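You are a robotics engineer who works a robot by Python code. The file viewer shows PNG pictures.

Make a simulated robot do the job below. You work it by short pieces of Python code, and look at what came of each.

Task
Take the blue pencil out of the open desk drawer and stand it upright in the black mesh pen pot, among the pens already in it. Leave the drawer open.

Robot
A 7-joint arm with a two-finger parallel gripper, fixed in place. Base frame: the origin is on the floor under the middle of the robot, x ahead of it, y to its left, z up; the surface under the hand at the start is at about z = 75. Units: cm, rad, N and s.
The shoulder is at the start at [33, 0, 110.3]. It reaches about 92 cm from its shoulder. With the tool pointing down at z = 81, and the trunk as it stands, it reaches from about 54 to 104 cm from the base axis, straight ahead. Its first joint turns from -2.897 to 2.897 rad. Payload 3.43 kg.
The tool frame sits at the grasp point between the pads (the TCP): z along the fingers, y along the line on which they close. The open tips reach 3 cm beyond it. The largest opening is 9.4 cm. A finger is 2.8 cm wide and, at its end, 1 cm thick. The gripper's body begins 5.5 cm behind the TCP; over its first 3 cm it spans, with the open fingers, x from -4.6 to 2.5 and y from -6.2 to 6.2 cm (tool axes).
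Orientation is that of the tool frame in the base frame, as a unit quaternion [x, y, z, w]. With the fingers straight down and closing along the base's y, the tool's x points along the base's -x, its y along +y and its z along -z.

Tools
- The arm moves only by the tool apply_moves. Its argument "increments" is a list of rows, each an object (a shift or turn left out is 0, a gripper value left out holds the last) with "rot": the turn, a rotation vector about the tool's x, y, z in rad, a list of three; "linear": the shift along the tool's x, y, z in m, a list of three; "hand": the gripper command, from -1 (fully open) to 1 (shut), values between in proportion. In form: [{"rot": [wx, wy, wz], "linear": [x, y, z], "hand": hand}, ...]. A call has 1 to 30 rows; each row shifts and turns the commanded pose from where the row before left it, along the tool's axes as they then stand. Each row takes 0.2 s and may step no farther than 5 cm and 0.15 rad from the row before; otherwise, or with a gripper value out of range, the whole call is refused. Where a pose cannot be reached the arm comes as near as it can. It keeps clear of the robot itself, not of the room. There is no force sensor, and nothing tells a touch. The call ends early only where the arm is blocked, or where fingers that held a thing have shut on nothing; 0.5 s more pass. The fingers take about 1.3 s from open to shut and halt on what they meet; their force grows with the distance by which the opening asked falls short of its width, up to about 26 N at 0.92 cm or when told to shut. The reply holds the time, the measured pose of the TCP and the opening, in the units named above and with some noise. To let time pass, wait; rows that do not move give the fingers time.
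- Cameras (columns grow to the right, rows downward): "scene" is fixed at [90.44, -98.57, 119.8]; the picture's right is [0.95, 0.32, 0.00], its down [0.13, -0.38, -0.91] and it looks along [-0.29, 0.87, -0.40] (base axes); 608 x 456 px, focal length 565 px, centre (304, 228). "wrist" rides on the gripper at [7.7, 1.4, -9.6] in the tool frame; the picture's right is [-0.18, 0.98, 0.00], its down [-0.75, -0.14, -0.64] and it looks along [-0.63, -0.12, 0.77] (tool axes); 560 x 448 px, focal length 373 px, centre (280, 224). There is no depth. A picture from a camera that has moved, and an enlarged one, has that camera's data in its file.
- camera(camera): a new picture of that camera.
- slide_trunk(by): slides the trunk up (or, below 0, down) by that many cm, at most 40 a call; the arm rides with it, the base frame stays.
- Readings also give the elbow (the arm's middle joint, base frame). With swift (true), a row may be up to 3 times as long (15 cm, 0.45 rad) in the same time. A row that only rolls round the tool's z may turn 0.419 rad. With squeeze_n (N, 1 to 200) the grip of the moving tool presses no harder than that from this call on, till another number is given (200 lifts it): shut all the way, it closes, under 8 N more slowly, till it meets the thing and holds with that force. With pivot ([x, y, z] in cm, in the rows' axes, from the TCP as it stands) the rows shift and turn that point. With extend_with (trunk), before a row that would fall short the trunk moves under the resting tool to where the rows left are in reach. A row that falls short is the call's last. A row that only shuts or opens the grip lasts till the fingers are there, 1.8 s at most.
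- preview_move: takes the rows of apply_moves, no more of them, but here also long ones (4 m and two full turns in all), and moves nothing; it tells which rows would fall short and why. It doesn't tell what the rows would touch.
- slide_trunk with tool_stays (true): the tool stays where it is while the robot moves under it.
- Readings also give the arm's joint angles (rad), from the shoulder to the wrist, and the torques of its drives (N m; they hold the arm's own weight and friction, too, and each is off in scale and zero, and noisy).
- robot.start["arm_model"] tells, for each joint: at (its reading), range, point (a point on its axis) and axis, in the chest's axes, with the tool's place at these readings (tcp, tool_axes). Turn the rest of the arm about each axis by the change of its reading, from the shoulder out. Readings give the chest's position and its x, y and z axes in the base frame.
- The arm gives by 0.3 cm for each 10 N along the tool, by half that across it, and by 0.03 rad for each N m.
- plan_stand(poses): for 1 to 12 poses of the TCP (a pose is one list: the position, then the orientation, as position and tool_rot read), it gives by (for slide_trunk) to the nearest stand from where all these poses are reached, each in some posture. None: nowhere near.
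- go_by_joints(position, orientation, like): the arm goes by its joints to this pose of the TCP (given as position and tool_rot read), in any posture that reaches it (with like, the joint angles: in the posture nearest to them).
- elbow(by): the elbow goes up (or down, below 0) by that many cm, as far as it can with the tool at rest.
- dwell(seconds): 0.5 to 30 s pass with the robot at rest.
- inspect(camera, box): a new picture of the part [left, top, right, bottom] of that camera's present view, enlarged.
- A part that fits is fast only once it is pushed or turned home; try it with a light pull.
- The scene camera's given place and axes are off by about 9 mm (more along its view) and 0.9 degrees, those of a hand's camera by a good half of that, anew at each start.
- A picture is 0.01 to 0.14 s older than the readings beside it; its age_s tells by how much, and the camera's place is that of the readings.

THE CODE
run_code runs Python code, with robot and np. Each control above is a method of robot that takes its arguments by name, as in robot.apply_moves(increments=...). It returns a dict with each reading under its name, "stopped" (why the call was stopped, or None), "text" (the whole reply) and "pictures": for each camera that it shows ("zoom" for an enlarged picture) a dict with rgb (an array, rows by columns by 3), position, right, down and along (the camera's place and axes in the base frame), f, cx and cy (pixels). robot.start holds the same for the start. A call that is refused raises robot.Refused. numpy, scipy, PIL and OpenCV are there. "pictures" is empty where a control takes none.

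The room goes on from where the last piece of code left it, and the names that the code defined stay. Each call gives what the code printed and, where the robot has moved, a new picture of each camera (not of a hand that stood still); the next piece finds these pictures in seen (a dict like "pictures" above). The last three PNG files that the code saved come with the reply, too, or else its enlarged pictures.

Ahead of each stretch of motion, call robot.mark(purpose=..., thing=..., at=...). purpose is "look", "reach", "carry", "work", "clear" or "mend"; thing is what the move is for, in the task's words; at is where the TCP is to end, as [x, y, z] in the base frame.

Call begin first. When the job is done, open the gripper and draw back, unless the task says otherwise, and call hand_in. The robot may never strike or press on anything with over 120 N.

Request:
begin()

```text
The code runs in /workdir/runs/start0.
t: 0.0
position: [64.64, 9.77, 103.76]
tool_rot: [0.001, 1.0, -0.001, 0.0]
grip_width: 9.39
joint angles: [0.737, 1.679, -1.223, 2.101, -1.295, 1.81, -1.724]
joint torques: [-1.56, 16.39, 7.75, -1.6, 0.96, 0.06, 0.11]
elbow: [62.43, -21.84, 115.71]
trunk travel left (down, up): [-29.8, 31.2]
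chest position: [33.11, 0.15, 110.25]
chest axes: [[1.0, 0.0002, -0.0002], [-0.0002, 1.0, 0.0], [0.0002, 0.0, 1.0]]
at 0 s; pictures: scene, wrist
```

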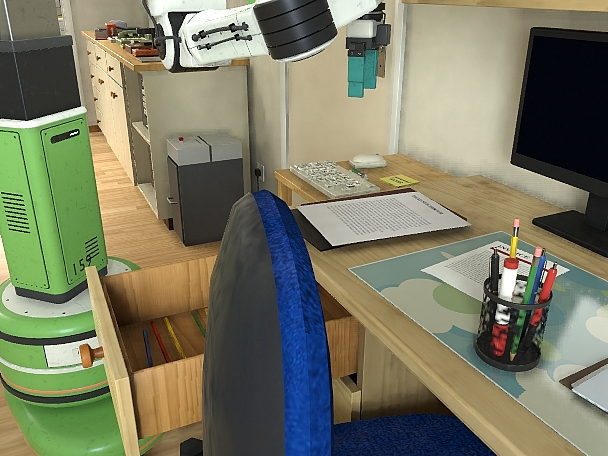

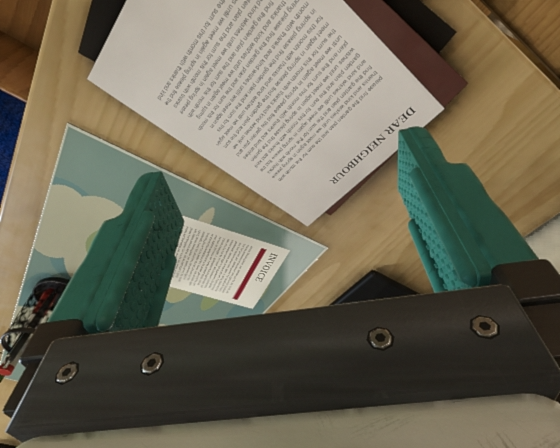

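```python
import pprint
s=robot.start
print(s.keys())
pprint.pprint(s['arm_model'])
for k,v in s['pictures'].items():
    print(k,{a:b for a,b in v.items() if a!='rgb'})
r=robot.inspect(camera='scene',box=[100,270,240,390])
r2=robot.inspect(camera='scene',box=[440,200,608,380])
r3=robot.inspect(camera='scene',box=[50,170,430,456])
```

```text
dict_keys(['stopped', 'text', 't', 'position', 'tool_rot', 'grip_width', 'joint angles', 'joint torques', 'elbow', 'trunk travel left (down, up)', 'chest position', 'chest axes', 'pictures', 'arm_model'])
{'at': [0.73723, 1.67901, -1.22417, 2.10155, -1.29538, 1.80903, -1.72508],
 'axis': [[0.0002, 0.0, -1.0],
          [-0.6722, -0.7404, -0.0001],
          [0.736, -0.6683, 0.1082],
          [-0.3038, -0.1832, 0.9349],
          [0.1492, 0.9601, 0.2367],
          [-0.9881, 0.1537, -0.0002],
          [0.0003, 0.0006, -1.0]],
 'point': [[-0.02, 0.0, 10.03],
           [-0.02, 0.0, 0.03],
           [8.17, -7.44, 1.23],
           [29.55, -22.09, 5.31],
           [34.66, -12.77, 8.79],
           [31.61, 9.7, 14.09],
           [31.61, 9.7, 7.09]],
 'range': [[-2.86234, 2.86234],
           [-1.15192, 2.16421],
           [-2.56563, 2.56563],
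           [0.03491, 2.56563],
           [-2.86234, 2.86234],
           [-2.00713, 2.00713],
           [-3.00197, 3.00197]],
 'slides': [False, False, False, False, False, False, False],
 'tcp': [31.61, 9.71, -6.41],
 'tool_axes': [[-1.0, 0.0001, -0.0003],
               [0.0001, 1.0, 0.0006],
               [0.0003, 0.0006, -1.0]]}
scene {'position': array([ 90.44, -98.57, 119.8 ]), 'right': array([0.9467, 0.3221, 0.    ]), 'down': array([ 0.1301, -0.3823, -0.9148]), 'along': array([-0.2946,  0.8661, -0.4038]), 'f': 564.6, 'cx': 304.0, 'cy': 228.0, 'age_s': 0.064}
wrist {'position': array([ 57.05,  11.19, 113.53]), 'right': array([0.1835, 0.983 , 0.0015]), 'down': array([ 0.7543, -0.1417,  0.641 ]), 'along': array([ 0.6304, -0.1166, -0.7675]), 'f': 373.3, 'cx': 280.0, 'cy': 224.0, 'age_s': 0.069}
at 0 s; pictures: 002_zoom.png, 003_zoom.png, 004_zoom.png
```

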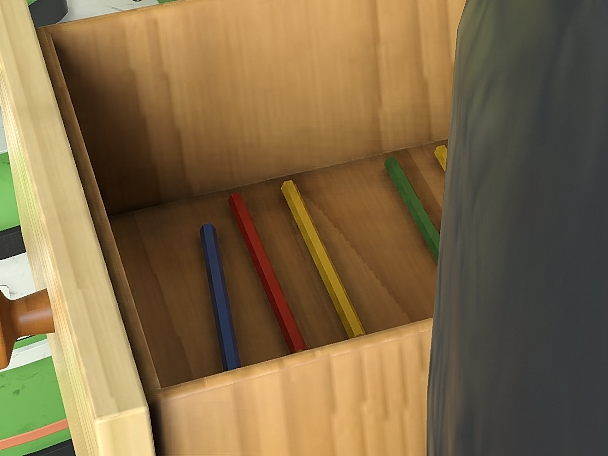

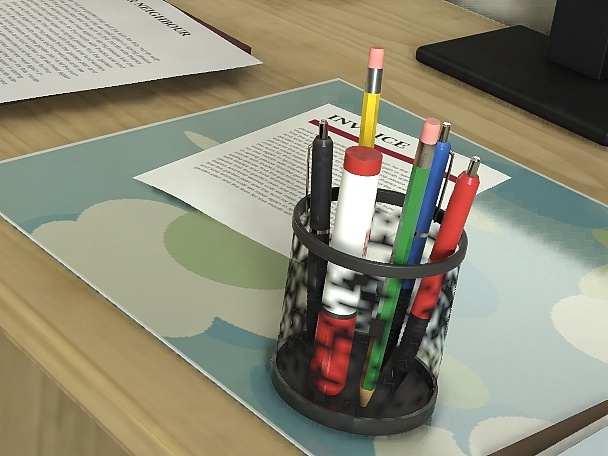

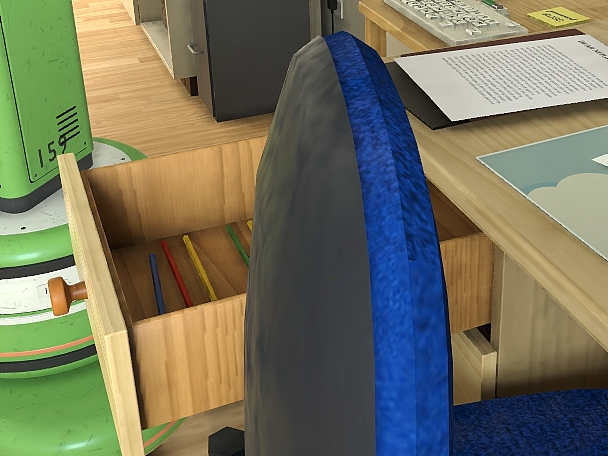

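```python
from PIL import Image
from scipy.spatial.transform import Rotation as R
def ray(p,u,v):
    d=p['along']+p['right']*(u-p['cx'])/p['f']+p['down']*(v-p['cy'])/p['f']
    return np.array(p['position'],float),d/np.linalg.norm(d)
def onz(p,u,v,z):
    o,d=ray(p,u,v); return o+d*(z-o[2])/d[2]
def proj(p,X):
    d=np.array(X,float)-p['position']; z=d@p['along']
    return np.array([p['cx']+p['f']*(d@p['right'])/z,p['cy']+p['f']*(d@p['down'])/z])
def tri(*obs):
    A=np.zeros((3,3));b=np.zeros(3);rs=[]
    for p,u,v in obs:
        o,d=ray(p,u,v);M=np.eye(3)-np.outer(d,d);A+=M;b+=M@o;rs.append((o,M))
    X=np.linalg.solve(A,b); return X,[round(float(np.linalg.norm(M@(X-o))),2) for o,M in rs]
np.set_printoptions(precision=2,suppress=True)
S0=s['pictures']['scene'];W0=s['pictures']['wrist']
print('mat corners',onz(S0,348,268,75),onz(W0,67,124,75),onz(S0,502,231,75),onz(W0,327,248,75))
print(tri((S0,348,268),(W0,67,124)),tri((S0,502,231),(W0,327,248)))
print('desk edge',onz(S0,275,172,75),onz(S0,330,272,75),onz(S0,540,456,75))
print('pot base',onz(S0,507,352,75))
for z in (72,70,68):
    print(z,'drawer top', onz(S0,86,267,z),onz(S0,95,266,z),onz(S0,115,379,z),onz(S0,128,376,z),onz(S0,133,373,z),onz(S0,100,276,z),onz(S0,357,317,z))
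for z in (62,60,58,56):
    print(z,'blue',onz(S0,145,331,z),onz(S0,151,367,z),'floor corner',onz(S0,119,327,z))
Image.fromarray(S0['rgb']).resize((1216,912),Image.LANCZOS).save('a.png')
Image.fromarray(W0['rgb']).resize((1120,896),Image.LANCZOS).save('b.png')
```

```text
mat corners [ 70.21 -15.96  75.  ] [ 70.31 -15.02  75.  ] [94.62  8.54 75.  ] [94.3  11.09 75.  ]
(array([ 70.24, -15.28,  74.68]), [0.19, 0.19]) (array([94.86, 11.03, 74.12]), [0.21, 0.21])
desk edge [39.48 28.43 75.  ] [ 67.73 -18.31  75.  ] [ 99.34 -49.53  75.  ]
pot base [ 95.95 -32.05  75.  ]
72 drawer top [ 23.79 -25.35  72.  ] [ 25.08 -24.5   72.  ] [ 47.93 -50.21  72.  ] [ 49.18 -49.14  72.  ] [ 49.44 -48.4   72.  ] [ 28.34 -27.38  72.  ] [ 74.28 -25.64  72.  ]
70 drawer top [ 21.   -22.29  70.  ] [ 22.35 -21.4   70.  ] [ 46.15 -48.19  70.  ] [ 47.45 -47.08  70.  ] [ 47.72 -46.3   70.  ] [ 25.75 -24.4   70.  ] [ 73.61 -22.59  70.  ]
68 drawer top [ 18.21 -19.22  68.  ] [ 19.62 -18.3   68.  ] [ 44.37 -46.17  68.  ] [ 45.72 -45.01  68.  ] [ 46.01 -44.21  68.  ] [ 23.15 -21.42  68.  ] [ 72.93 -19.54  68.  ]
62 blue [ 36.  -27.1  62. ] [ 42.74 -35.65  62.  ] floor corner [ 30.82 -27.52  62.  ]
60 blue [ 34.12 -24.63  60.  ] [ 41.09 -33.48  60.  ] floor corner [ 28.76 -25.06  60.  ]
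58 blue [ 32.24 -22.15  58.  ] [ 39.44 -31.3   58.  ] floor corner [ 26.69 -22.61  58.  ]
56 blue [ 30.35 -19.68  56.  ] [ 37.79 -29.12  56.  ] floor corner [ 24.63 -20.15  56.  ]
at 0 s; pictures: a.png, b.png
```

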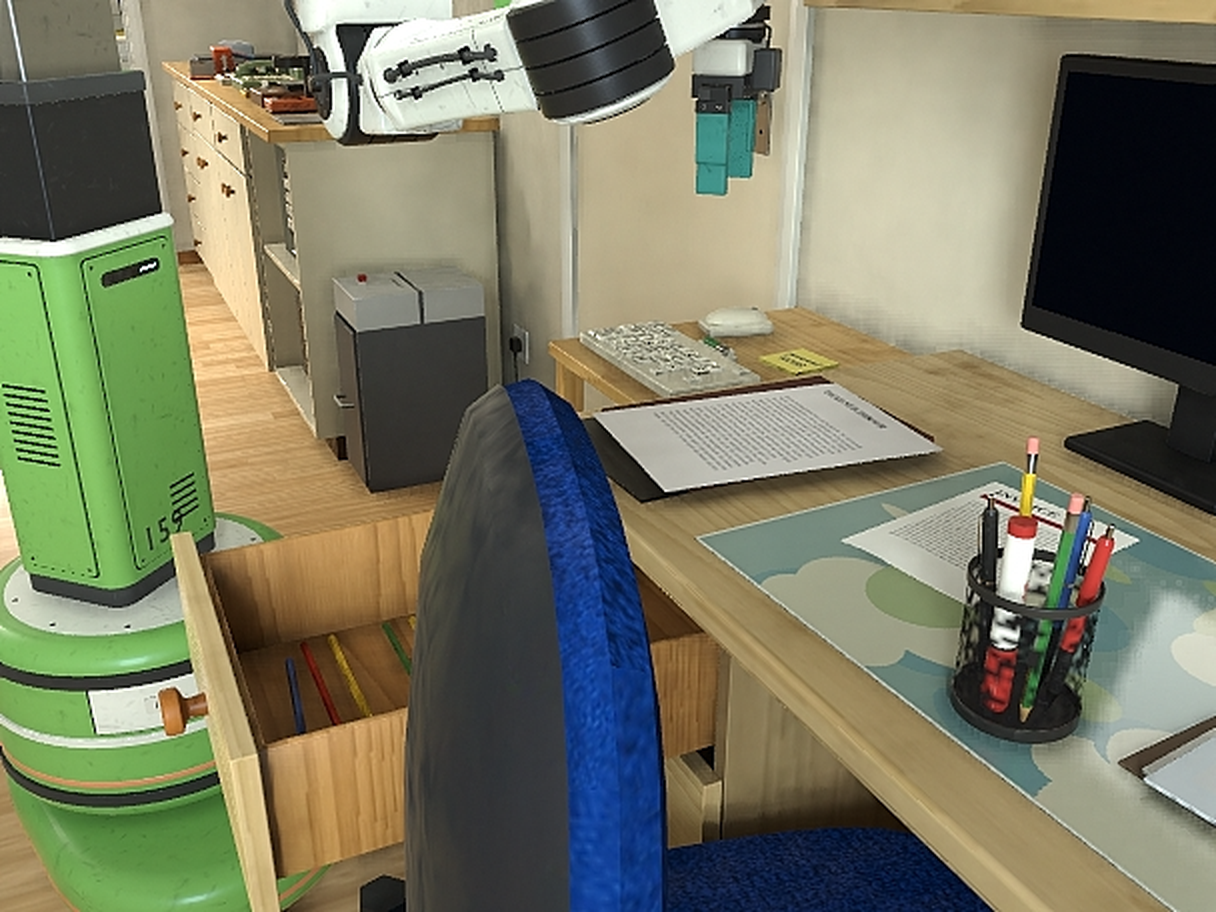

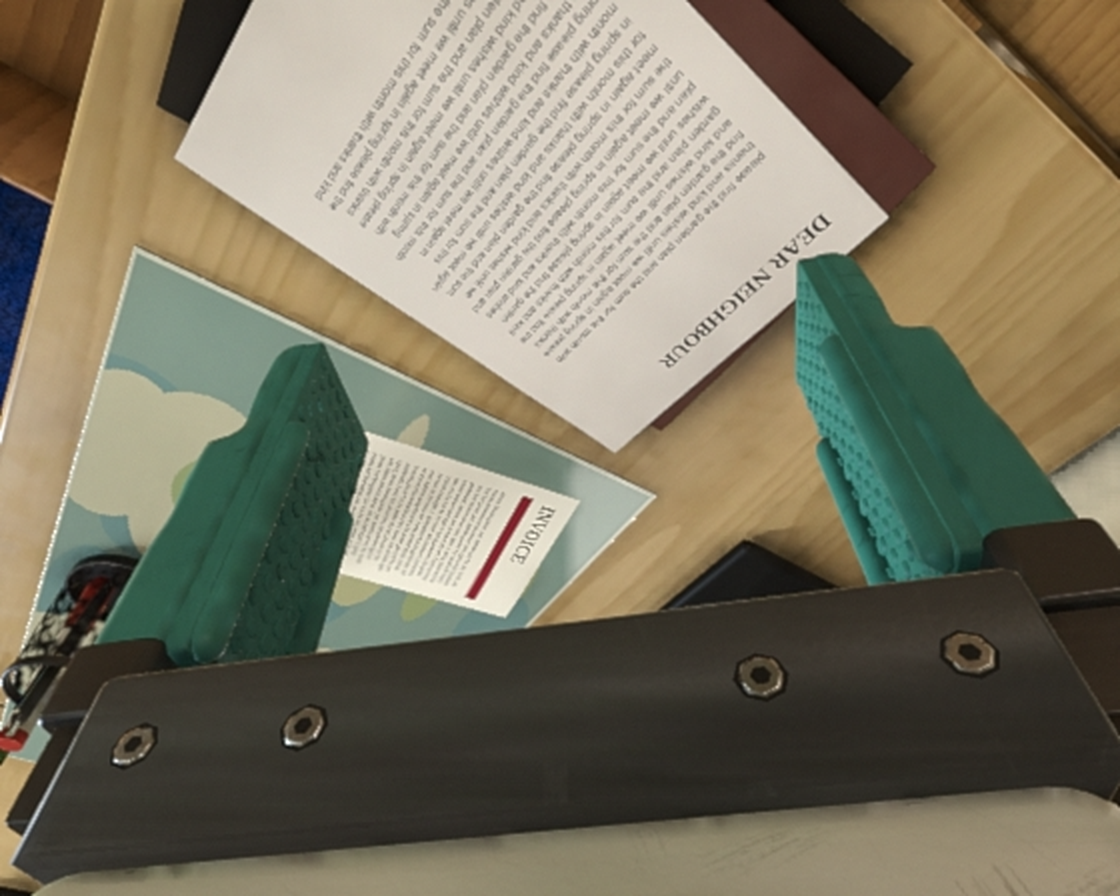

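```python
def pose(r): return np.array(r['position'],float),R.from_quat(r['tool_rot'])
P0,R0=pose(s)
def totool(p,P,Rr):
    q=dict(p); Ri=Rr.inv()
    q['position']=Ri.apply(p['position']-P)
    for k in ('right','down','along'): q[k]=Ri.apply(p[k])
    return q
WT=totool(W0,P0,R0)
print({k:WT[k] for k in ('position','right','down','along')})
print('bar',onz(WT,508,285,-5.5),onz(WT,52,340,-5.5))
print('carriage',onz(WT,548,260,-5.5),onz(WT,38,323,-5.5))
print('tips',onz(WT,399,130,3),onz(WT,424,128,3),onz(WT,399,190,3),onz(WT,162,173,3),onz(WT,140,176,3),onz(WT,184,218,3))
# near wall of drawer
for z in (72,71,70,69,68):
    a,b=onz(S0,133,373,z),onz(S0,357,317,z); c,d=onz(W0,0,88,z),onz(W0,26,102,z)
    u=(b-a)/np.linalg.norm(b-a); print(z,u,np.cross(u,c-a)[2],np.cross(u,d-a)[2])
for z in (85,90,95,100): print('chair top',z,onz(S0,258,190,z))
robot.inspect(camera='scene',box=[300,0,440,105])
robot.inspect(camera='wrist',box=[0,0,140,112])
robot.inspect(camera='scene',box=[70,250,190,456])
```

```text
{'position': array([ 7.59,  1.39, -9.77]), 'right': array([-0.18,  0.98, -0.  ]), 'down': array([-0.75, -0.14, -0.64]), 'along': array([-0.63, -0.11,  0.77])}
bar [ 2.    4.38 -5.5 ] [ 1.95 -4.29 -5.5 ]
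carriage [ 2.53  4.9  -5.5 ] [ 2.52 -4.23 -5.5 ]
tips [0.73 4.62 3.  ] [0.64 5.53 3.  ] [-2.    4.68  3.  ] [ 0.58 -4.66  3.  ] [ 0.61 -5.58  3.  ] [-1.78 -4.59  3.  ]
72 [0.74 0.68 0.  ] 8.18357435454159 8.227137446925788
71 [0.74 0.68 0.  ] 6.0930146351037315 6.137626682276853
70 [0.74 0.68 0.  ] 4.002454915665837 4.048115917627895
69 [0.74 0.68 0.  ] 1.9118951962279702 1.958605152978956
68 [0.74 0.68 0.  ] -0.17866452320989978 -0.13090561166999848
chair top 85 [ 51.75 -10.55  85.  ]
chair top 90 [ 57.31 -23.2   90.  ]
chair top 95 [ 62.87 -35.84  95.  ]
chair top 100 [ 68.43 -48.49 100.  ]
at 0 s; pictures: 005_zoom.png, 006_zoom.png, 007_zoom.png
```

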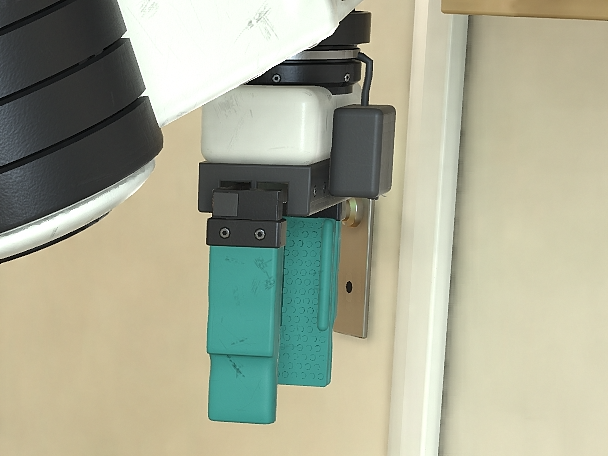

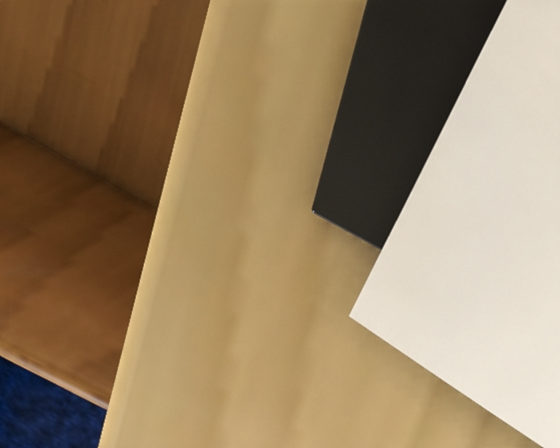

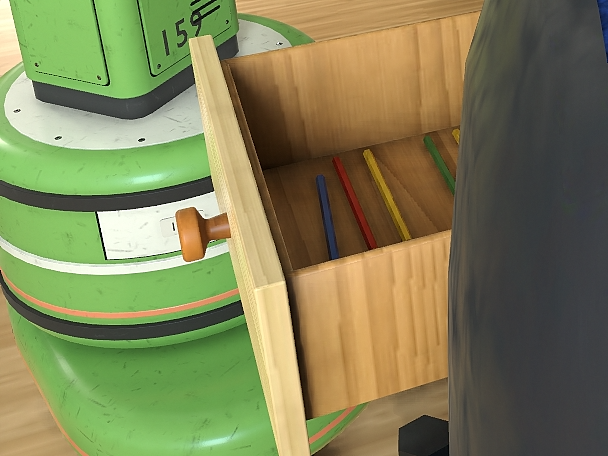

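```python
AM=s['arm_model'];q0=np.array(AM['at']);AX=np.array(AM['axis']);AX/=np.linalg.norm(AX,axis=1)[:,None];PT=np.array(AM['point']);RG=np.array(AM['range'])
def fk(q,chest=np.array([33.05,0.05,110.25])):
    Rm=np.eye(3);T=np.zeros(3);pts=[]
    for i in range(7):
        pts.append(Rm@PT[i]+T+chest)
        Ri=R.from_rotvec(AX[i]*(q[i]-q0[i])).as_matrix()
        T=Rm@(PT[i]-Ri@PT[i])+T;Rm=Rm@Ri
    return Rm@np.array(AM['tcp'])+T+chest,R.from_matrix(Rm@np.array(AM['tool_axes']).T),np.array(pts)
def frame(z,x):
    z=np.array(z,float);z/=np.linalg.norm(z);x=np.array(x,float);x=x-z*(x@z);x/=np.linalg.norm(x)
    return R.from_matrix(np.c_[x,np.cross(z,x),z])
def rows_from(poses,Pc,Rc,hands=None):
    rows=[]
    for i,(P,Rr) in enumerate(poses):
        row={'linear':[float(a) for a in Rc.inv().apply(P-Pc)/100],'rot':[float(a) for a in (Rc.inv()*Rr).as_rotvec()]}
        if hands is not None and hands[i] is not None: row['hand']=float(hands[i])
        rows.append(row);Pc,Rc=P,Rr
    return rows
def line(Pa,Ra,Pb,Rb,n,ease=False):
    w=(Ra.inv()*Rb).as_rotvec();out=[]
    for i in range(1,n+1):
        u=i/n
        if ease: u=0.5*u+0.5*(3*u*u-2*u**3)
        out.append((np.array(Pa)+(np.array(Pb)-Pa)*u,Ra*R.from_rotvec(w*u)))
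    return out
def track(q,poses,chest=np.array([33.05,0.05,110.25])):
    q=np.array(q,float);out=[]
    for P,Rr in poses:
        for it in range(30):
            p,r,pts=fk(q,chest);e=np.r_[(P-p)/30,(Rr*r.inv()).as_rotvec()]
            if np.linalg.norm(e)<1e-4:break
            J=np.zeros((6,7))
            for j in range(7):
                d=q.copy();d[j]+=1e-5;p2,r2,_=fk(d,chest);J[:,j]=np.r_[(p2-p)/30,(r2*r.inv()).as_rotvec()]/1e-5
            q+=J.T@np.linalg.solve(J@J.T+1e-4*np.eye(6),e)
        out.append((q.copy(),pts))
    return out
tdir=np.array([0.69,-0.72,0]);tdir/=np.linalg.norm(tdir);ndir=np.array([-tdir[1],tdir[0],0])
Rg=frame([0,0,-1],-tdir)
A=np.array([37,-19,86.]);G=np.array([39.4,-31.1,59.2])
path=line(P0,R0,A,Rg,12)+line(A,Rg,G+[0,0,15],Rg,5)+line(G+[0,0,15],Rg,G,Rg,4)
for (q,pts),(P,_) in zip(track(q0,path),path): print(P,q,'elbow',pts[3])
print(robot.preview_move(increments=rows_from(path,P0,R0))['text'])
print(robot.preview_move(increments=rows_from(path[:12],P0,R0)))
```

```text
[ 62.34   7.37 102.28] [ 0.82  1.65 -1.23  2.21 -1.3   1.8  -1.64] elbow [ 60.73 -24.55 114.53]
[ 60.03   4.97 100.8 ] [ 0.91  1.62 -1.23  2.31 -1.3   1.78 -1.57] elbow [ 58.46 -27.04 113.41]
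[57.73  2.58 99.32] [ 1.01  1.59 -1.24  2.4  -1.31  1.78 -1.52] elbow [ 55.73 -29.47 112.17]
[55.43  0.18 97.84] [ 1.12  1.55 -1.26  2.49 -1.33  1.78 -1.48] elbow [ 52.41 -31.8  110.74]
[53.12 -2.22 96.36] [ 1.24  1.51 -1.27  2.56 -1.35  1.79 -1.47] elbow [ 48.32 -33.94 109.08]
[50.82 -4.62 94.88] [ 1.39  1.46 -1.3   2.63 -1.39  1.8  -1.49] elbow [ 43.26 -35.66 107.12]
[48.52 -7.01 93.4 ] [ 1.56  1.4  -1.33  2.68 -1.43  1.83 -1.56] elbow [ 37.06 -36.62 104.87]
[46.21 -9.41 91.92] [ 1.76  1.34 -1.36  2.71 -1.48  1.87 -1.67] elbow [ 29.82 -36.26 102.43]
[ 43.91 -11.81  90.44] [ 1.98  1.28 -1.41  2.71 -1.55  1.9  -1.83] elbow [ 22.14 -34.13 100.12]
[ 41.61 -14.21  88.96] [ 2.21  1.23 -1.46  2.7  -1.63  1.92 -2.01] elbow [ 15.06 -30.34  98.29]
[ 39.3  -16.6   87.48] [ 2.42  1.2  -1.51  2.66 -1.7   1.92 -2.19] elbow [  9.47 -25.69  97.15]
[ 37. -19.  86.] [ 2.59  1.19 -1.56  2.61 -1.76  1.9  -2.36] elbow [  5.56 -21.13  96.6 ]
[ 37.48 -21.42  83.64] [ 2.61  1.17 -1.62  2.52 -1.85  1.86 -2.45] elbow [  5.56 -20.48  95.64]
[ 37.96 -23.84  81.28] [ 2.61  1.15 -1.67  2.43 -1.92  1.82 -2.54] elbow [  5.83 -20.28  94.89]
[ 38.44 -26.26  78.92] [ 2.6   1.14 -1.71  2.34 -1.98  1.77 -2.61] elbow [  6.31 -20.39  94.21]
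[ 38.92 -28.68  76.56] [ 2.58  1.12 -1.73  2.24 -2.02  1.73 -2.67] elbow [  7.   -20.74  93.54]
[ 39.4 -31.1  74.2] [ 2.55  1.1  -1.75  2.14 -2.06  1.68 -2.73] elbow [  7.86 -21.24  92.88]
[ 39.4  -31.1   70.45] [ 2.57  1.06 -1.83  2.08 -2.13  1.62 -2.77] elbow [  8.11 -20.24  91.37]
[ 39.4 -31.1  66.7] [ 2.59  1.02 -1.89  2.02 -2.2   1.55 -2.8 ] elbow [  8.52 -19.36  89.96]
[ 39.4  -31.1   62.95] [ 2.59  0.99 -1.95  1.95 -2.25  1.49 -2.84] elbow [  9.1  -18.6   88.61]
[ 39.4 -31.1  59.2] [ 2.6   0.95 -2.    1.86 -2.3   1.42 -2.87] elbow [  9.87 -17.96  87.28]
would fall short: row 6, 7, 8, 9, 10, 11, 12 (row 6: joint 4 at its end (1 is at the shoulder); short by 3.5 cm and 0.07 rad; another posture of the arm reaches the last pose; with extend_with the robot looks for a place from which the rows are in reach)
{'stopped': None, 'text': 'would fall short: row 6, 7, 8, 9, 10, 11, 12 (row 6: joint 4 at its end (1 is at the shoulder); short by 3.5 cm and 0.07 rad; the last pose is in reach with the trunk moved by 5.0 cm; with extend_with the robot looks for a place from which the rows are in reach)', 'would fall short': 'row 6, 7, 8, 9, 10, 11, 12 (row 6: joint 4 at its end (1 is at the shoulder); short by 3.5 cm and 0.07 rad; the last pose is in reach with the trunk moved by 5.0 cm; with extend_with the robot looks for a place from which the rows are in reach)', 'pictures': {}}
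at 0 s; pictures: scene, wrist
```

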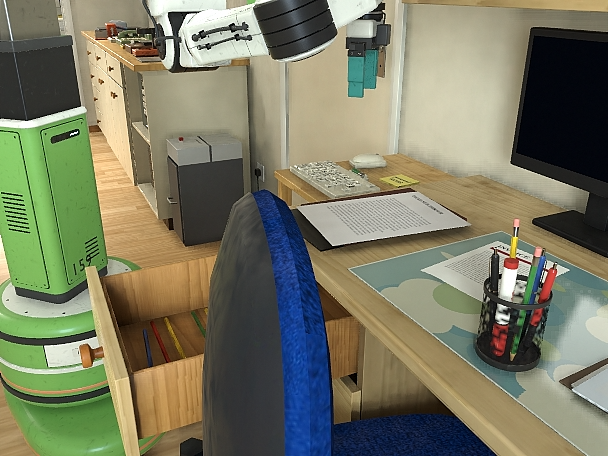

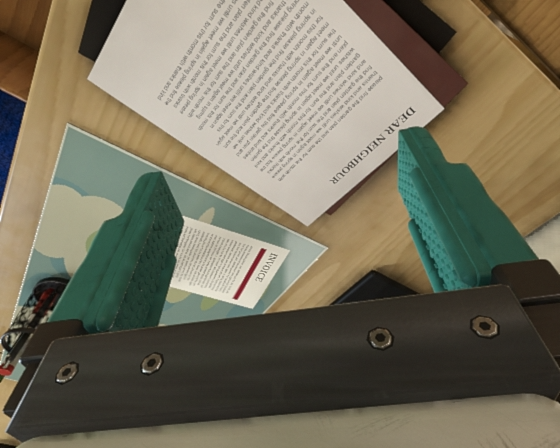

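```python
from scipy.optimize import least_squares
def ik(P,Rr,qi,h=0,q3=None):
    ch=np.array([33.05,0.05,110.25+h])
    def f(q):
        p,r,_=fk(q,ch);e=np.r_[(P-p)/30,(Rr*r.inv()).as_rotvec(),1e-4*(q-qi)]
        return e if q3 is None else np.r_[e,q[2]-q3]
    o=least_squares(f,qi);return o.x,fk(o.x,ch)[2],o.cost
qg=np.array([2.6,0.95,-2.,1.86,-2.3,1.42,-2.87])
for h in (0,10,20):
    for q3 in (-1.2,-1.6,-2.0,-2.4):
        q,pts,c=ik(G,Rg,qg,h,q3);print('grasp',h,q,pts[3],round(c,5))
pot=np.array([95.9,-32.,90])
for h in (0,10,20):
  for az in (-45,-15):
    zz=np.array([np.cos(np.radians(az)),np.sin(np.radians(az)),0])
    for q3 in (-1.2,-1.6,-2.0,-2.4):
        q,pts,c=ik(pot-4*zz,frame(zz,[0,0,-1]),np.array([0.8,1.5,-1.8,1.7,0,1.2,-1.5]),h,q3);print('pot',h,az,q,pts[3],round(c,5))
```

```text
grasp 0 [ 2.94 -0.28 -1.17  1.99 -3.44  1.92 -4.21] [42.45 -1.52 74.24] 0.00624
grasp 0 [ 2.94  0.28 -1.63  1.88 -2.84  1.9  -3.56] [23.93 -5.65 74.58] 0.00509
grasp 0 [ 2.6   0.94 -2.    1.86 -2.3   1.42 -2.87] [  9.89 -17.86  87.18] 0.0
grasp 0 [ 2.12  1.45 -2.4   1.83 -1.99  0.83 -2.41] [ 16.1  -32.39 103.14] 0.0
grasp 10 [ 2.93 -0.2  -1.17  1.64 -3.35  1.63 -4.1 ] [39.51 -2.09 83.62] 0.00871
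grasp 10 [ 2.93  0.22 -1.63  1.55 -2.92  1.61 -3.64] [26.28 -5.22 83.99] 0.00771
grasp 10 [ 2.73  0.67 -2.    1.61 -2.52  1.34 -3.13] [ 14.4  -11.76  90.22] 0.0
grasp 10 [ 2.15  1.19 -2.4   1.55 -2.09  0.8  -2.56] [ 16.82 -29.23 103.85] 0.0
grasp 20 [ 2.92 -0.12 -1.19  1.28 -3.27  1.27 -4.03] [36.64 -2.71 93.27] 0.00204
grasp 20 [ 2.92  0.16 -1.61  1.23 -2.97  1.26 -3.71] [28.17 -4.87 93.64] 0.00146
grasp 20 [ 3.36  0.15 -2.    1.32 -3.    1.26 -3.73] [28.38 -2.41 93.37] 0.0
grasp 20 [ 2.1   0.95 -2.4   1.15 -2.05  0.67 -2.77] [ 20.77 -25.98 106.57] 0.0
pot 0 -45 [ 2.7  -1.52 -1.2   1.83  0.58 -0.71 -2.11] [ 67.92  12.84 107.16] 0.0
pot 0 -45 [ 2.57 -1.12 -1.6   1.75  0.17 -0.37 -1.28] [63.18 15.17 94.38] 0.0
pot 0 -45 [ 2.75 -0.53 -2.    1.76  2.92  0.4  -3.42] [52.93  4.61 79.08] 0.0
pot 0 -45 [ 0.75  1.85 -2.4   1.67  3.36  1.49 -0.75] [ 61.49 -22.86 117.74] 0.0
pot 0 -15 [ 1.33  0.54 -1.2   1.71 -0.18 -0.4   0.66] [ 41.24 -18.61  79.06] 0.0
pot 0 -15 [ 2.8  -1.09 -1.6   1.84  0.4  -1.2  -1.41] [65.34  7.51 93.23] 0.0
pot 0 -15 [ 1.32  1.58 -2.    1.85  2.67  0.89 -1.03] [ 45.68 -35.01 109.2 ] 0.0
pot 0 -15 [ 1.04  1.86 -2.4   1.84  2.71  1.14 -0.59] [ 53.62 -30.01 118.17] 0.0
pot 10 -45 [ 2.69 -1.24 -1.2   1.67  0.85 -0.63 -2.12] [ 65.7   12.17 107.  ] 0.0
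pot 10 -45 [ 2.57 -0.9  -1.6   1.61  0.48 -0.23 -1.37] [59.46 12.61 97.17] 0.0
pot 10 -45 [ 2.75 -0.43 -2.    1.58  2.79  0.18 -3.18] [49.83  3.23 87.14] 0.0
pot 10 -45 [ 2.99 -0.33 -2.4   1.65  2.46  0.35 -2.71] [47.82 -0.26 86.05] 0.0
pot 10 -15 [ 1.44  0.59 -1.2   1.4  -2.43  0.06  2.97] [ 39.29 -21.05  90.18] 0.0
pot 10 -15 [ 2.8  -0.85 -1.6   1.68  0.66 -1.03 -1.46] [60.53  5.94 95.8 ] 0.0
pot 10 -15 [ 2.85 -0.52 -2.    1.69  0.72 -0.75 -1.1 ] [52.85  2.52 88.79] 0.0
pot 10 -15 [ 3.06 -0.35 -2.4   1.68  0.69 -0.58 -0.85] [48.62 -1.18 86.43] 0.0
pot 20 -45 [ 2.73 -1.   -1.2   1.41  1.23 -0.59 -2.34] [ 62.44   8.94 109.15] 0.0
pot 20 -45 [ 2.71 -0.79 -1.6   1.05 -0.69  0.34 -0.16] [ 58.65   7.81 104.32] 0.0
pot 20 -45 [ 2.75 -0.44 -2.    1.42  1.78  0.07 -2.18] [50.29  3.53 97.41] 0.0
pot 20 -45 [ 2.96 -0.34 -2.4   1.42  1.76  0.25 -2.  ] [48.14  0.22 96.19] 0.0
pot 20 -15 [ 1.39  0.52 -1.2   1.38  2.5   0.02 -2.01] [ 39.95 -18.78  98.85] 0.0
pot 20 -15 [ 2.94 -0.64 -1.6   1.02 -1.86  0.83  0.99] [ 55.48   0.81 100.51] 0.0
pot 20 -15 [ 2.93 -0.46 -2.    1.44  1.07 -0.66 -1.46] [51.18  0.39 97.71] 0.0
pot 20 -15 [ 3.14 -0.33 -2.4   1.45  1.13 -0.49 -1.32] [47.6  -2.44 96.05] 0.0
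at 0 s; pictures: none, as the robot has not moved
```

```python
h=12
Rg=frame([0,0,-1],tdir)
G=np.array([32,-21.7,59.2]);H=np.array([37,-26,79.])
qH,pts,c=ik(H,Rg,np.array([2.2,1.3,-2.,2.2,-2.,1.3,0.6]),h,-2.0);print(qH,pts[3],c)
qG,pts,c=ik(G,Rg,qH,h);print(qG,pts[3],c)
qs,pts,c=ik(P0,R0,q0,h);print(qs,pts[3],c)
ch=np.array([33.05,0.05,110.25+h])
for u in np.linspace(0,1,11):
    p,r,pts=fk(qs+(qH-qs)*u,ch);m=r.as_matrix();print(round(u,1),p,m[:,2],round(np.degrees(np.arctan2(-m[1,0],-m[0,0]))),pts[3])
for az in (-30,-45,-60):
    zz=np.array([np.cos(np.radians(az)),np.sin(np.radians(az)),0])
    for q3 in (-1.6,-2.0,-2.3):
      for dz in (0,19):
        q,pts,c=ik(pot-4*zz+[0,0,1+dz],frame(zz,[0,0,-1]),np.array([1.2,1.4,-2,1.6,-0.4,-1.0,2.0]),h,q3);print('pot',az,dz,q,pts[3],round(c,5))
```

```text
[ 2.75  1.02 -2.    2.18 -2.25  1.58  0.36] [  5.81 -14.9  101.66] 2.8861842975023184e-09
[ 2.88  0.92 -2.4   1.75 -2.48  1.08  0.21] [ 6.71 -9.67 97.72] 3.42016320047764e-09
[ 0.76  1.51 -1.47  2.19 -1.56  1.69 -1.72] [ 62.36 -22.88 120.29] 9.161196763701558e-10
0.0 [ 64.64   9.77 103.76] [-0. -0. -1.] 0 [ 62.36 -22.88 120.29]
0.1 [ 65.94   3.47 101.01] [-0.   -0.01 -1.  ] -24 [ 57.18 -28.08 118.31]
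0.2 [65.81 -2.83 98.27] [-0.01 -0.01 -1.  ] -47 [ 51.06 -32.04 116.34]
0.3 [64.36 -8.77 95.57] [-0.01 -0.01 -1.  ] -70 [ 44.29 -34.61 114.38]
0.4 [ 61.76 -14.08  92.91] [-0.02 -0.01 -1.  ] -93 [ 37.21 -35.67 112.45]
0.5 [ 58.27 -18.53  90.32] [-0.02 -0.   -1.  ] -116 [ 30.17 -35.22 110.55]
0.6 [ 54.15 -21.97  87.82] [-0.02 -0.   -1.  ] -138 [ 23.48 -33.33 108.68]
0.7 [ 49.7  -24.38  85.42] [-0.02  0.   -1.  ] -160 [ 17.47 -30.11 106.85]
0.8 [ 45.21 -25.76  83.14] [-0.01  0.   -1.  ] 178 [ 12.4  -25.8  105.07]
0.9 [ 40.92 -26.25  81.  ] [-0.01  0.   -1.  ] 156 [  8.46 -20.63 103.33]
1.0 [ 37. -26.  79.] [-0.  0. -1.] 134 [  5.81 -14.9  101.66]
pot -30 0 [ 1.35  0.69 -1.6   1.35 -1.11 -0.65  1.88] [ 41.79 -22.2   93.67] 0.0
pot -30 19 [ 1.35  1.01 -1.6   1.79 -0.49 -0.95  1.46] [ 43.68 -29.77 102.6 ] 0.0
pot -30 0 [ 1.3   1.03 -2.    1.38 -0.88 -0.94  2.16] [ 44.74 -28.95 101.97] 0.0
pot -30 19 [ 1.31  1.48 -2.    1.8  -0.4  -1.11  2.01] [ 45.67 -34.69 117.44] 0.0
pot -30 0 [ 1.16  1.29 -2.3   1.41 -0.67 -1.14  2.41] [ 49.39 -30.94 109.55] 0.0
pot -30 19 [ 1.18  1.79 -2.3   1.82 -0.3  -1.2   2.39] [ 49.57 -32.88 127.94] 0.0
pot -45 0 [ 1.16  0.73 -1.6   1.3  -0.95 -1.05  1.82] [ 46.23 -21.07  94.53] 0.0
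pot -45 19 [ 1.18  1.05 -1.6   1.72 -0.5  -1.32  1.52] [ 48.71 -28.32 103.85] 0.0
pot -45 0 [ 1.13  1.04 -2.    1.35 -0.64 -1.29  2.07] [ 49.51 -26.61 102.08] 0.0
pot -45 19 [ 1.16  1.48 -2.    1.77 -0.23 -1.47  1.97] [ 50.97 -32.28 117.47] 0.0
pot -45 0 [ 1.01  1.28 -2.3   1.4  -0.37 -1.43  2.32] [ 53.85 -28.   109.24] 0.0
pot -45 19 [ 1.03  1.78 -2.3   1.82 -0.01 -1.49  2.33] [ 54.28 -30.12 127.6 ] 0.0
pot -60 0 [ 0.93  0.82 -1.6   1.16 -0.76 -1.4   1.87] [ 52.08 -19.44  96.83] 0.0
pot -60 19 [ 1.    1.12 -1.6   1.57 -0.45 -1.63  1.6 ] [ 54.16 -26.04 106.06] 0.0
pot -60 0 [ 0.92  1.08 -2.    1.23 -0.38 -1.57  2.1 ] [ 55.09 -23.23 103.27] 0.0
pot -60 19 [ 0.98  1.5  -2.    1.65 -0.04 -1.74  2.  ] [ 56.26 -28.79 117.93] 0.0
pot -60 0 [ 0.83  1.29 -2.3   1.3  -0.06 -1.65  2.34] [ 58.65 -23.82 109.47] 0.0
pot -60 19 [ 0.87  1.77 -2.3   1.72  0.27 -1.72  2.32] [ 58.86 -26.4  127.13] 0.0
at 0 s; pictures: none, as the robot has not moved
```

```python
def yawR(deg): 
    a=np.radians(deg);return frame([0,0,-1],[-np.cos(a),-np.sin(a),0])
yawG=np.degrees(np.arctan2(-tdir[1],-tdir[0]))-360
def arc(u):
    p,r,pts=fk(qs+(qH-qs)*u,ch);return p,yawR(yawG*u)
path=[arc(u) for u in np.linspace(0,1,13)[1:]]+line(H,Rg,G,Rg,3)
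print(robot.preview_move(increments=rows_from(path,P0,R0))['text'])
Rp=frame(tdir,[0,0,-1]);PP=pot-4*tdir+[0,0,1]
print(robot.plan_stand(poses=[list(map(float,np.r_[p,r.as_quat()])) for p,r in [arc(.6),arc(.8),arc(1),(G+[0,0,15],Rg),(G,Rg),(PP,Rp),(PP+[0,0,19],Rp)]])['text'])
```

```text
every row is in reach
by: 0.0
at 0 s; pictures: scene, wrist
```

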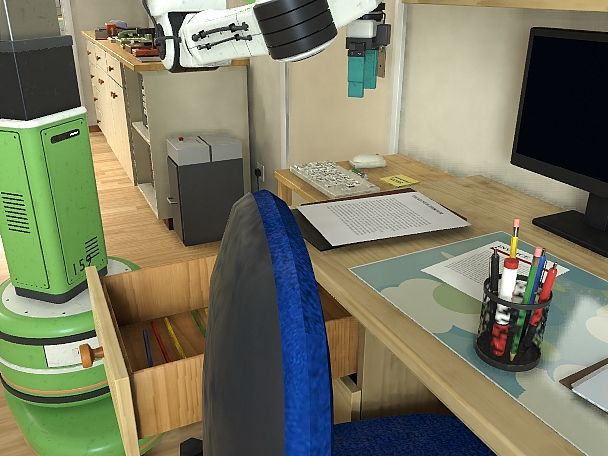

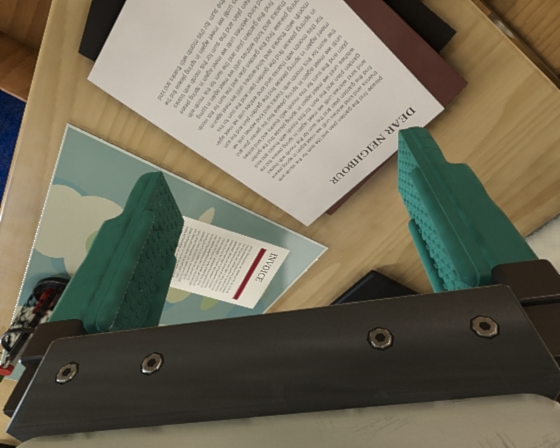

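```python
cur={'P':P0.copy(),'R':R0}
def go(poses,hands=None,**kw):
    rows=rows_from(poses,cur['P'],cur['R'],hands)
    r=robot.apply_moves(increments=rows,**kw)
    cur['P'],cur['R']=np.array(poses[-1][0],float),poses[-1][1];cur['r']=r
    P,Rr=pose(r)
    print(r['text']);print('err',P-cur['P'],(Rr*cur['R'].inv()).as_rotvec().round(4).tolist())
    return r
robot.mark(purpose='reach',thing='blue pencil',at=[32,-21.7,59.2])
r1=go([arc(u) for u in np.linspace(0,0.36,11)[1:]])
```

```text
t: 2.5
position: [63.09, -12.11, 94.11]
tool_rot: [0.651, 0.759, 0.004, 0.0]
grip_width: 9.39
joint angles: [1.473, 1.67, -1.501, 2.204, -1.449, 1.56, -0.988]
joint torques: [-1.86, 16.32, 8.08, -0.33, 1.06, 0.12, 0.04]
elbow: [40.36, -36.29, 114.45]
joints allow a turn about the tool's z of: [4.014, -1.92]
trunk travel left (down, up): [-29.8, 31.2]
chest position: [33.19, -0.02, 110.21]
chest axes: [[1.0, 0.0002, -0.0002], [-0.0002, 1.0, 0.0], [0.0002, 0.0, 1.0]]
err [ 0.16 -0.06  0.14] [0.0061, -0.0052, 0.0035]
at 2 s; pictures: scene, wrist
```

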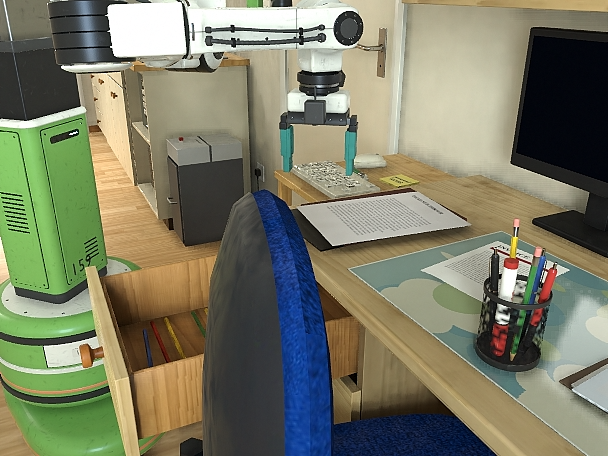

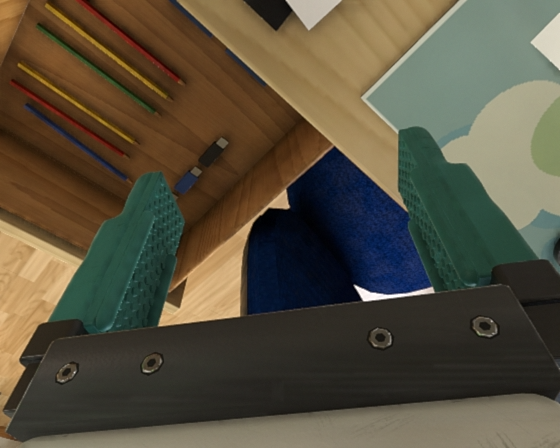

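```python
W1=seen['wrist'];S1=seen['scene']
Z1a=robot.inspect(camera='wrist',box=[160,0,285,100])['pictures']['zoom']
Z1b=robot.inspect(camera='wrist',box=[0,50,175,190])['pictures']['zoom']
Z1c=robot.inspect(camera='scene',box=[240,60,400,180])['pictures']['zoom']
```

```text
at 2 s; pictures: 016_zoom.png, 017_zoom.png, 018_zoom.png
```

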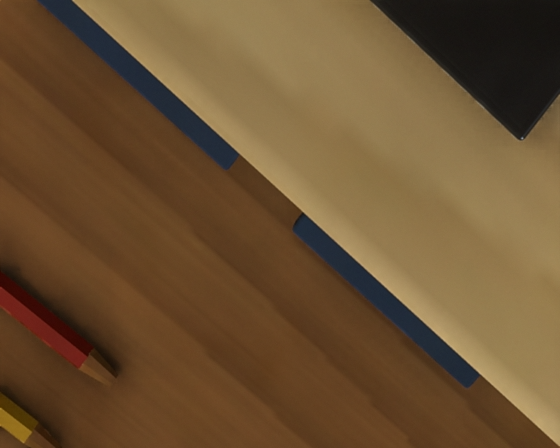

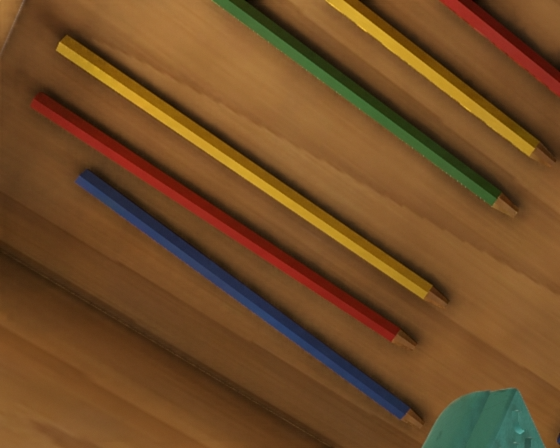

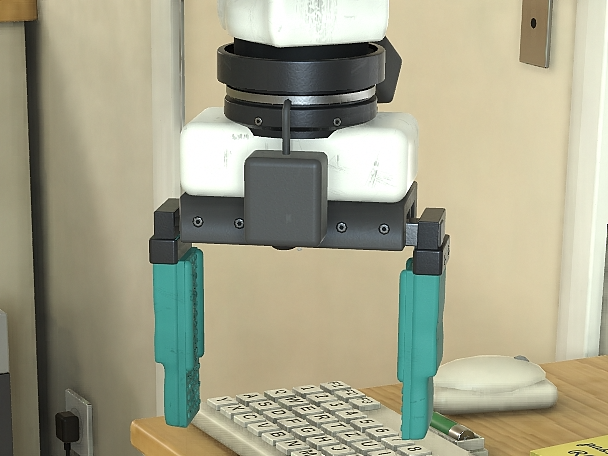

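```python
Zs=r['pictures']['zoom'] if 'zoom' in r.get('pictures',{}) else None
Zd=robot.inspect(camera='scene',box=[100,270,240,390])['pictures']['zoom']
print('blue end',tri((Zd,207,228),(Z1b,82,177)))
print('red end',tri((Zd,234,196),(Z1b,36,100)))
print('yellow end',tri((Zd,287,184),(Z1b,61,43)))
for z in (55,56,57): print(z,onz(Z1b,82,177,z),onz(Z1b,424,423,z),'front floor',onz(Z1b,0,247,z-.35),onz(Z1b,330,448,z-.35))
print('front corner',tri((S1,115,379),(W1,181,308)))
P1,R1=pose(r1)
for y in (-5.2,5.2): print(proj(Z1c,P1+R1.apply([-1.4,y,3])))
for z in (50,60,70,80,90): print('chair',z,onz(W1,268,209,z),onz(W1,247,240,z),onz(W1,243,310,z))
for uv in [(258,190),(235,203),(211,275),(203,400)]:
    o,d=ray(S1,*uv)
    for L in (60,70,80,90):
        X=o+d*L;print(uv,L,X,proj(W1,X))
Image.fromarray(W1['rgb']).resize((1120,896),Image.LANCZOS).save('b.png')
```

```text
Traceback (most recent call last):
  File "code10", line 2, in <module>
    Zs=r['pictures']['zoom'] if 'zoom' in r.get('pictures',{}) else None
                                          ^^^^^
AttributeError: 'scipy.spatial.transform._rotation.Rotation' object has no attribute 'get'
at 2 s; pictures: none, as the robot has not moved
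```

```python
Zd=robot.inspect(camera='scene',box=[100,270,240,390])['pictures']['zoom']
print('blue end',tri((Zd,207,228),(Z1b,82,177)))
print('red end',tri((Zd,234,196),(Z1b,36,100)))
print('yellow end',tri((Zd,287,184),(Z1b,61,43)))
for z in (55,56,57): print(z,onz(Z1b,82,177,z),onz(Z1b,424,423,z),'front floor',onz(Z1b,0,247,z-.35),onz(Z1b,330,448,z-.35))
print('front corner',tri((S1,115,379),(W1,181,308)))
P1,R1=pose(r1)
for y in (-5.2,5.2): print(proj(Z1c,P1+R1.apply([-1.4,y,3])))
for z in (50,60,70,80,90): print('chair',z,onz(W1,268,209,z),onz(W1,247,240,z),onz(W1,243,310,z))
for uv in [(258,190),(235,203),(211,275),(203,400)]:
    o,d=ray(S1,*uv)
    for L in (60,70,80,90):
        X=o+d*L;print(uv,L,X,proj(W1,X))
Image.fromarray(W1['rgb']).resize((1120,896),Image.LANCZOS).save('b.png')
```

```text
blue end (array([ 31.43, -21.66,  58.  ]), [0.39, 0.39])
red end (array([ 31.1 , -18.68,  58.01]), [0.39, 0.39])
yellow end (array([ 33.  , -16.7 ,  57.94]), [0.42, 0.42])
55 [ 28.84 -22.93  55.  ] [ 39.66 -35.53  55.  ] front floor [ 23.56 -26.05  54.65] [ 34.44 -37.05  54.65]
56 [ 29.55 -22.55  56.  ] [ 40.15 -34.9   56.  ] front floor [ 24.37 -25.61  55.65] [ 35.02 -36.39  55.65]
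57 [ 30.25 -22.17  57.  ] [ 40.63 -34.26  57.  ] front floor [ 25.17 -25.17  56.65] [ 35.61 -35.73  56.65]
front corner (array([ 46.97, -48.35,  69.86]), [0.72, 0.72])
[165.99 407.15]
[402.27 418.59]
chair 50 [ 60.07 -45.27  50.  ] [ 55.62 -52.66  50.  ] [ 52.79 -74.3   50.  ]
chair 60 [ 60.67 -37.68  60.  ] [ 57.04 -43.69  60.  ] [ 54.74 -61.31  60.  ]
chair 70 [ 61.26 -30.09  70.  ] [ 58.46 -34.73  70.  ] [ 56.69 -48.33  70.  ]
chair 80 [ 61.86 -22.49  80.  ] [ 59.88 -25.76  80.  ] [ 58.63 -35.34  80.  ]
chair 90 [ 62.45 -14.9   90.  ] [ 61.31 -16.8   90.  ] [ 60.58 -22.35  90.  ]
(258, 190) 60 [ 67.74 -46.92  99.38] [350.84 589.94]
(258, 190) 70 [ 63.95 -38.31  95.98] [303.03 509.39]
(258, 190) 80 [ 60.17 -29.71  92.57] [244.44 410.68]
(258, 190) 90 [ 56.39 -21.1   89.17] [170.98 286.91]
(235, 203) 60 [ 65.68 -48.37  98.18] [323.46 573.4 ]
(235, 203) 70 [ 61.56 -40.01  94.58] [271.93 494.41]
(235, 203) 80 [ 57.43 -31.64  90.98] [211.05 401.05]
(235, 203) 90 [ 53.31 -23.27  87.38] [137.99 289.04]
(211, 275) 60 [ 64.49 -52.47  91.48] [304.83 495.38]
(211, 275) 70 [ 60.17 -44.79  86.76] [261.59 419.1 ]
(211, 275) 80 [ 55.85 -37.11  82.04] [215.64 338.03]
(211, 275) 90 [ 51.52 -29.43  77.32] [166.72 251.71]
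(203, 400) 60 [ 66.43 -59.42  81.19] [313.99 422.6 ]
(203, 400) 70 [ 62.43 -52.89  74.75] [283.78 356.16]
(203, 400) 80 [ 58.43 -46.37  68.32] [254.54 291.86]
(203, 400) 90 [ 54.43 -39.84  61.88] [226.22 229.6 ]
at 2 s; pictures: b.png
```

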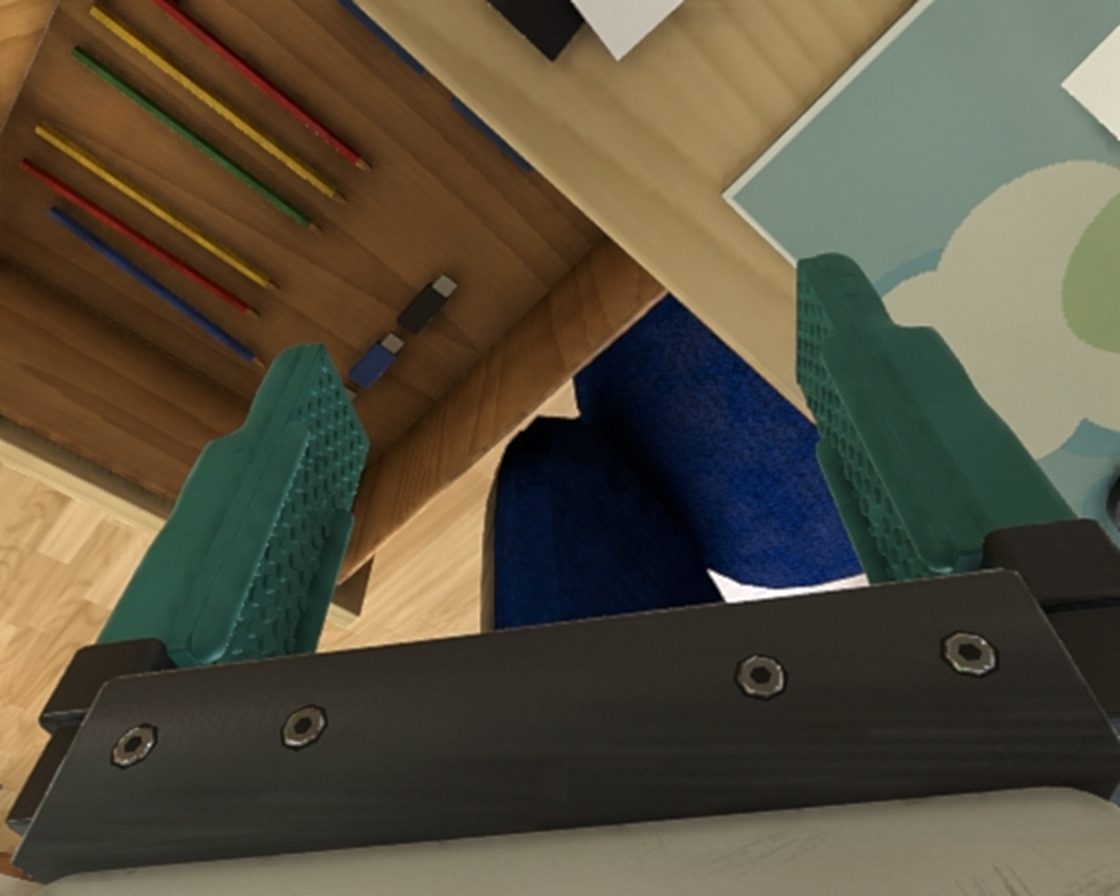

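```python
pd=np.array([0.64,-0.768,0]);pd/=np.linalg.norm(pd)
yawP=np.degrees(np.arctan2(-pd[1],-pd[0]))-360
us=np.linspace(0.36,1,20)[1:]
path=[]
for u in us:
    k=(u-.36)/.64
    path.append((arc(u)[0]+np.array([-1.0,0,-2.0])*k*k,yawR(yawG*u+(yawP-yawG)*k)))
pv=robot.preview_move(increments=rows_from(path,cur['P'],cur['R']));print(pv['text'])
if pv['text'].startswith('every'):
    robot.mark(purpose='reach',thing='blue pencil',at=[32.4,-22.9,60.7])
    r2=go(path,hands=list(np.linspace(-1,0.5,15)[1:])+[0.5]*5)
```

```text
every row is in reach
t: 6.8
position: [36.16, -25.98, 77.12]
tool_rot: [0.906, -0.423, 0.001, -0.002]
grip_width: 2.33
joint angles: [2.587, 1.426, -1.922, 2.328, -1.916, 1.417, 0.667]
joint torques: [-1.58, 15.01, 6.51, 3.35, 1.05, 0.16, 0.15]
elbow: [4.17, -22.22, 103.54]
joints allow a turn about the tool's z of: [2.618, -4.014]
trunk travel left (down, up): [-29.8, 31.2]
chest position: [33.18, -0.03, 110.24]
chest axes: [[1.0, 0.0, -0.0001], [0.0, 1.0, 0.0001], [0.0001, -0.0001, 1.0]]
err [0.16 0.02 0.12] [0.0028, -0.0035, 0.0024]
at 7 s; pictures: scene, wrist
```

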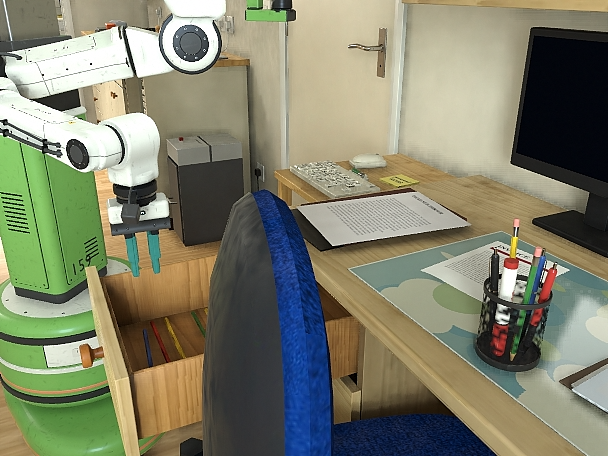

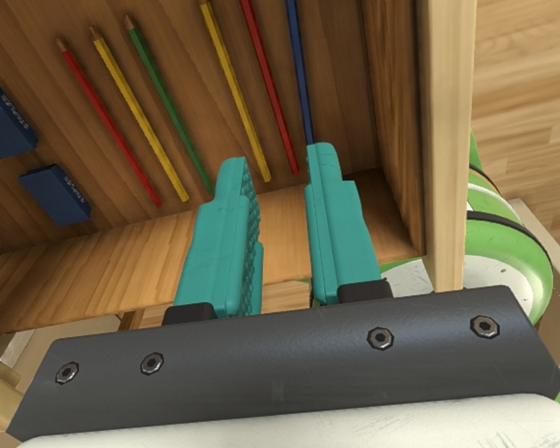

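```python
W2=seen['wrist'];S2=seen['scene']
Z2a=robot.inspect(camera='wrist',box=[200,0,480,224])['pictures']['zoom']
Z2b=robot.inspect(camera='wrist',box=[0,0,280,224])['pictures']['zoom']
Z2c=robot.inspect(camera='scene',box=[70,170,230,290])['pictures']['zoom']
```

```text
at 7 s; pictures: 023_zoom.png, 024_zoom.png, 025_zoom.png
```

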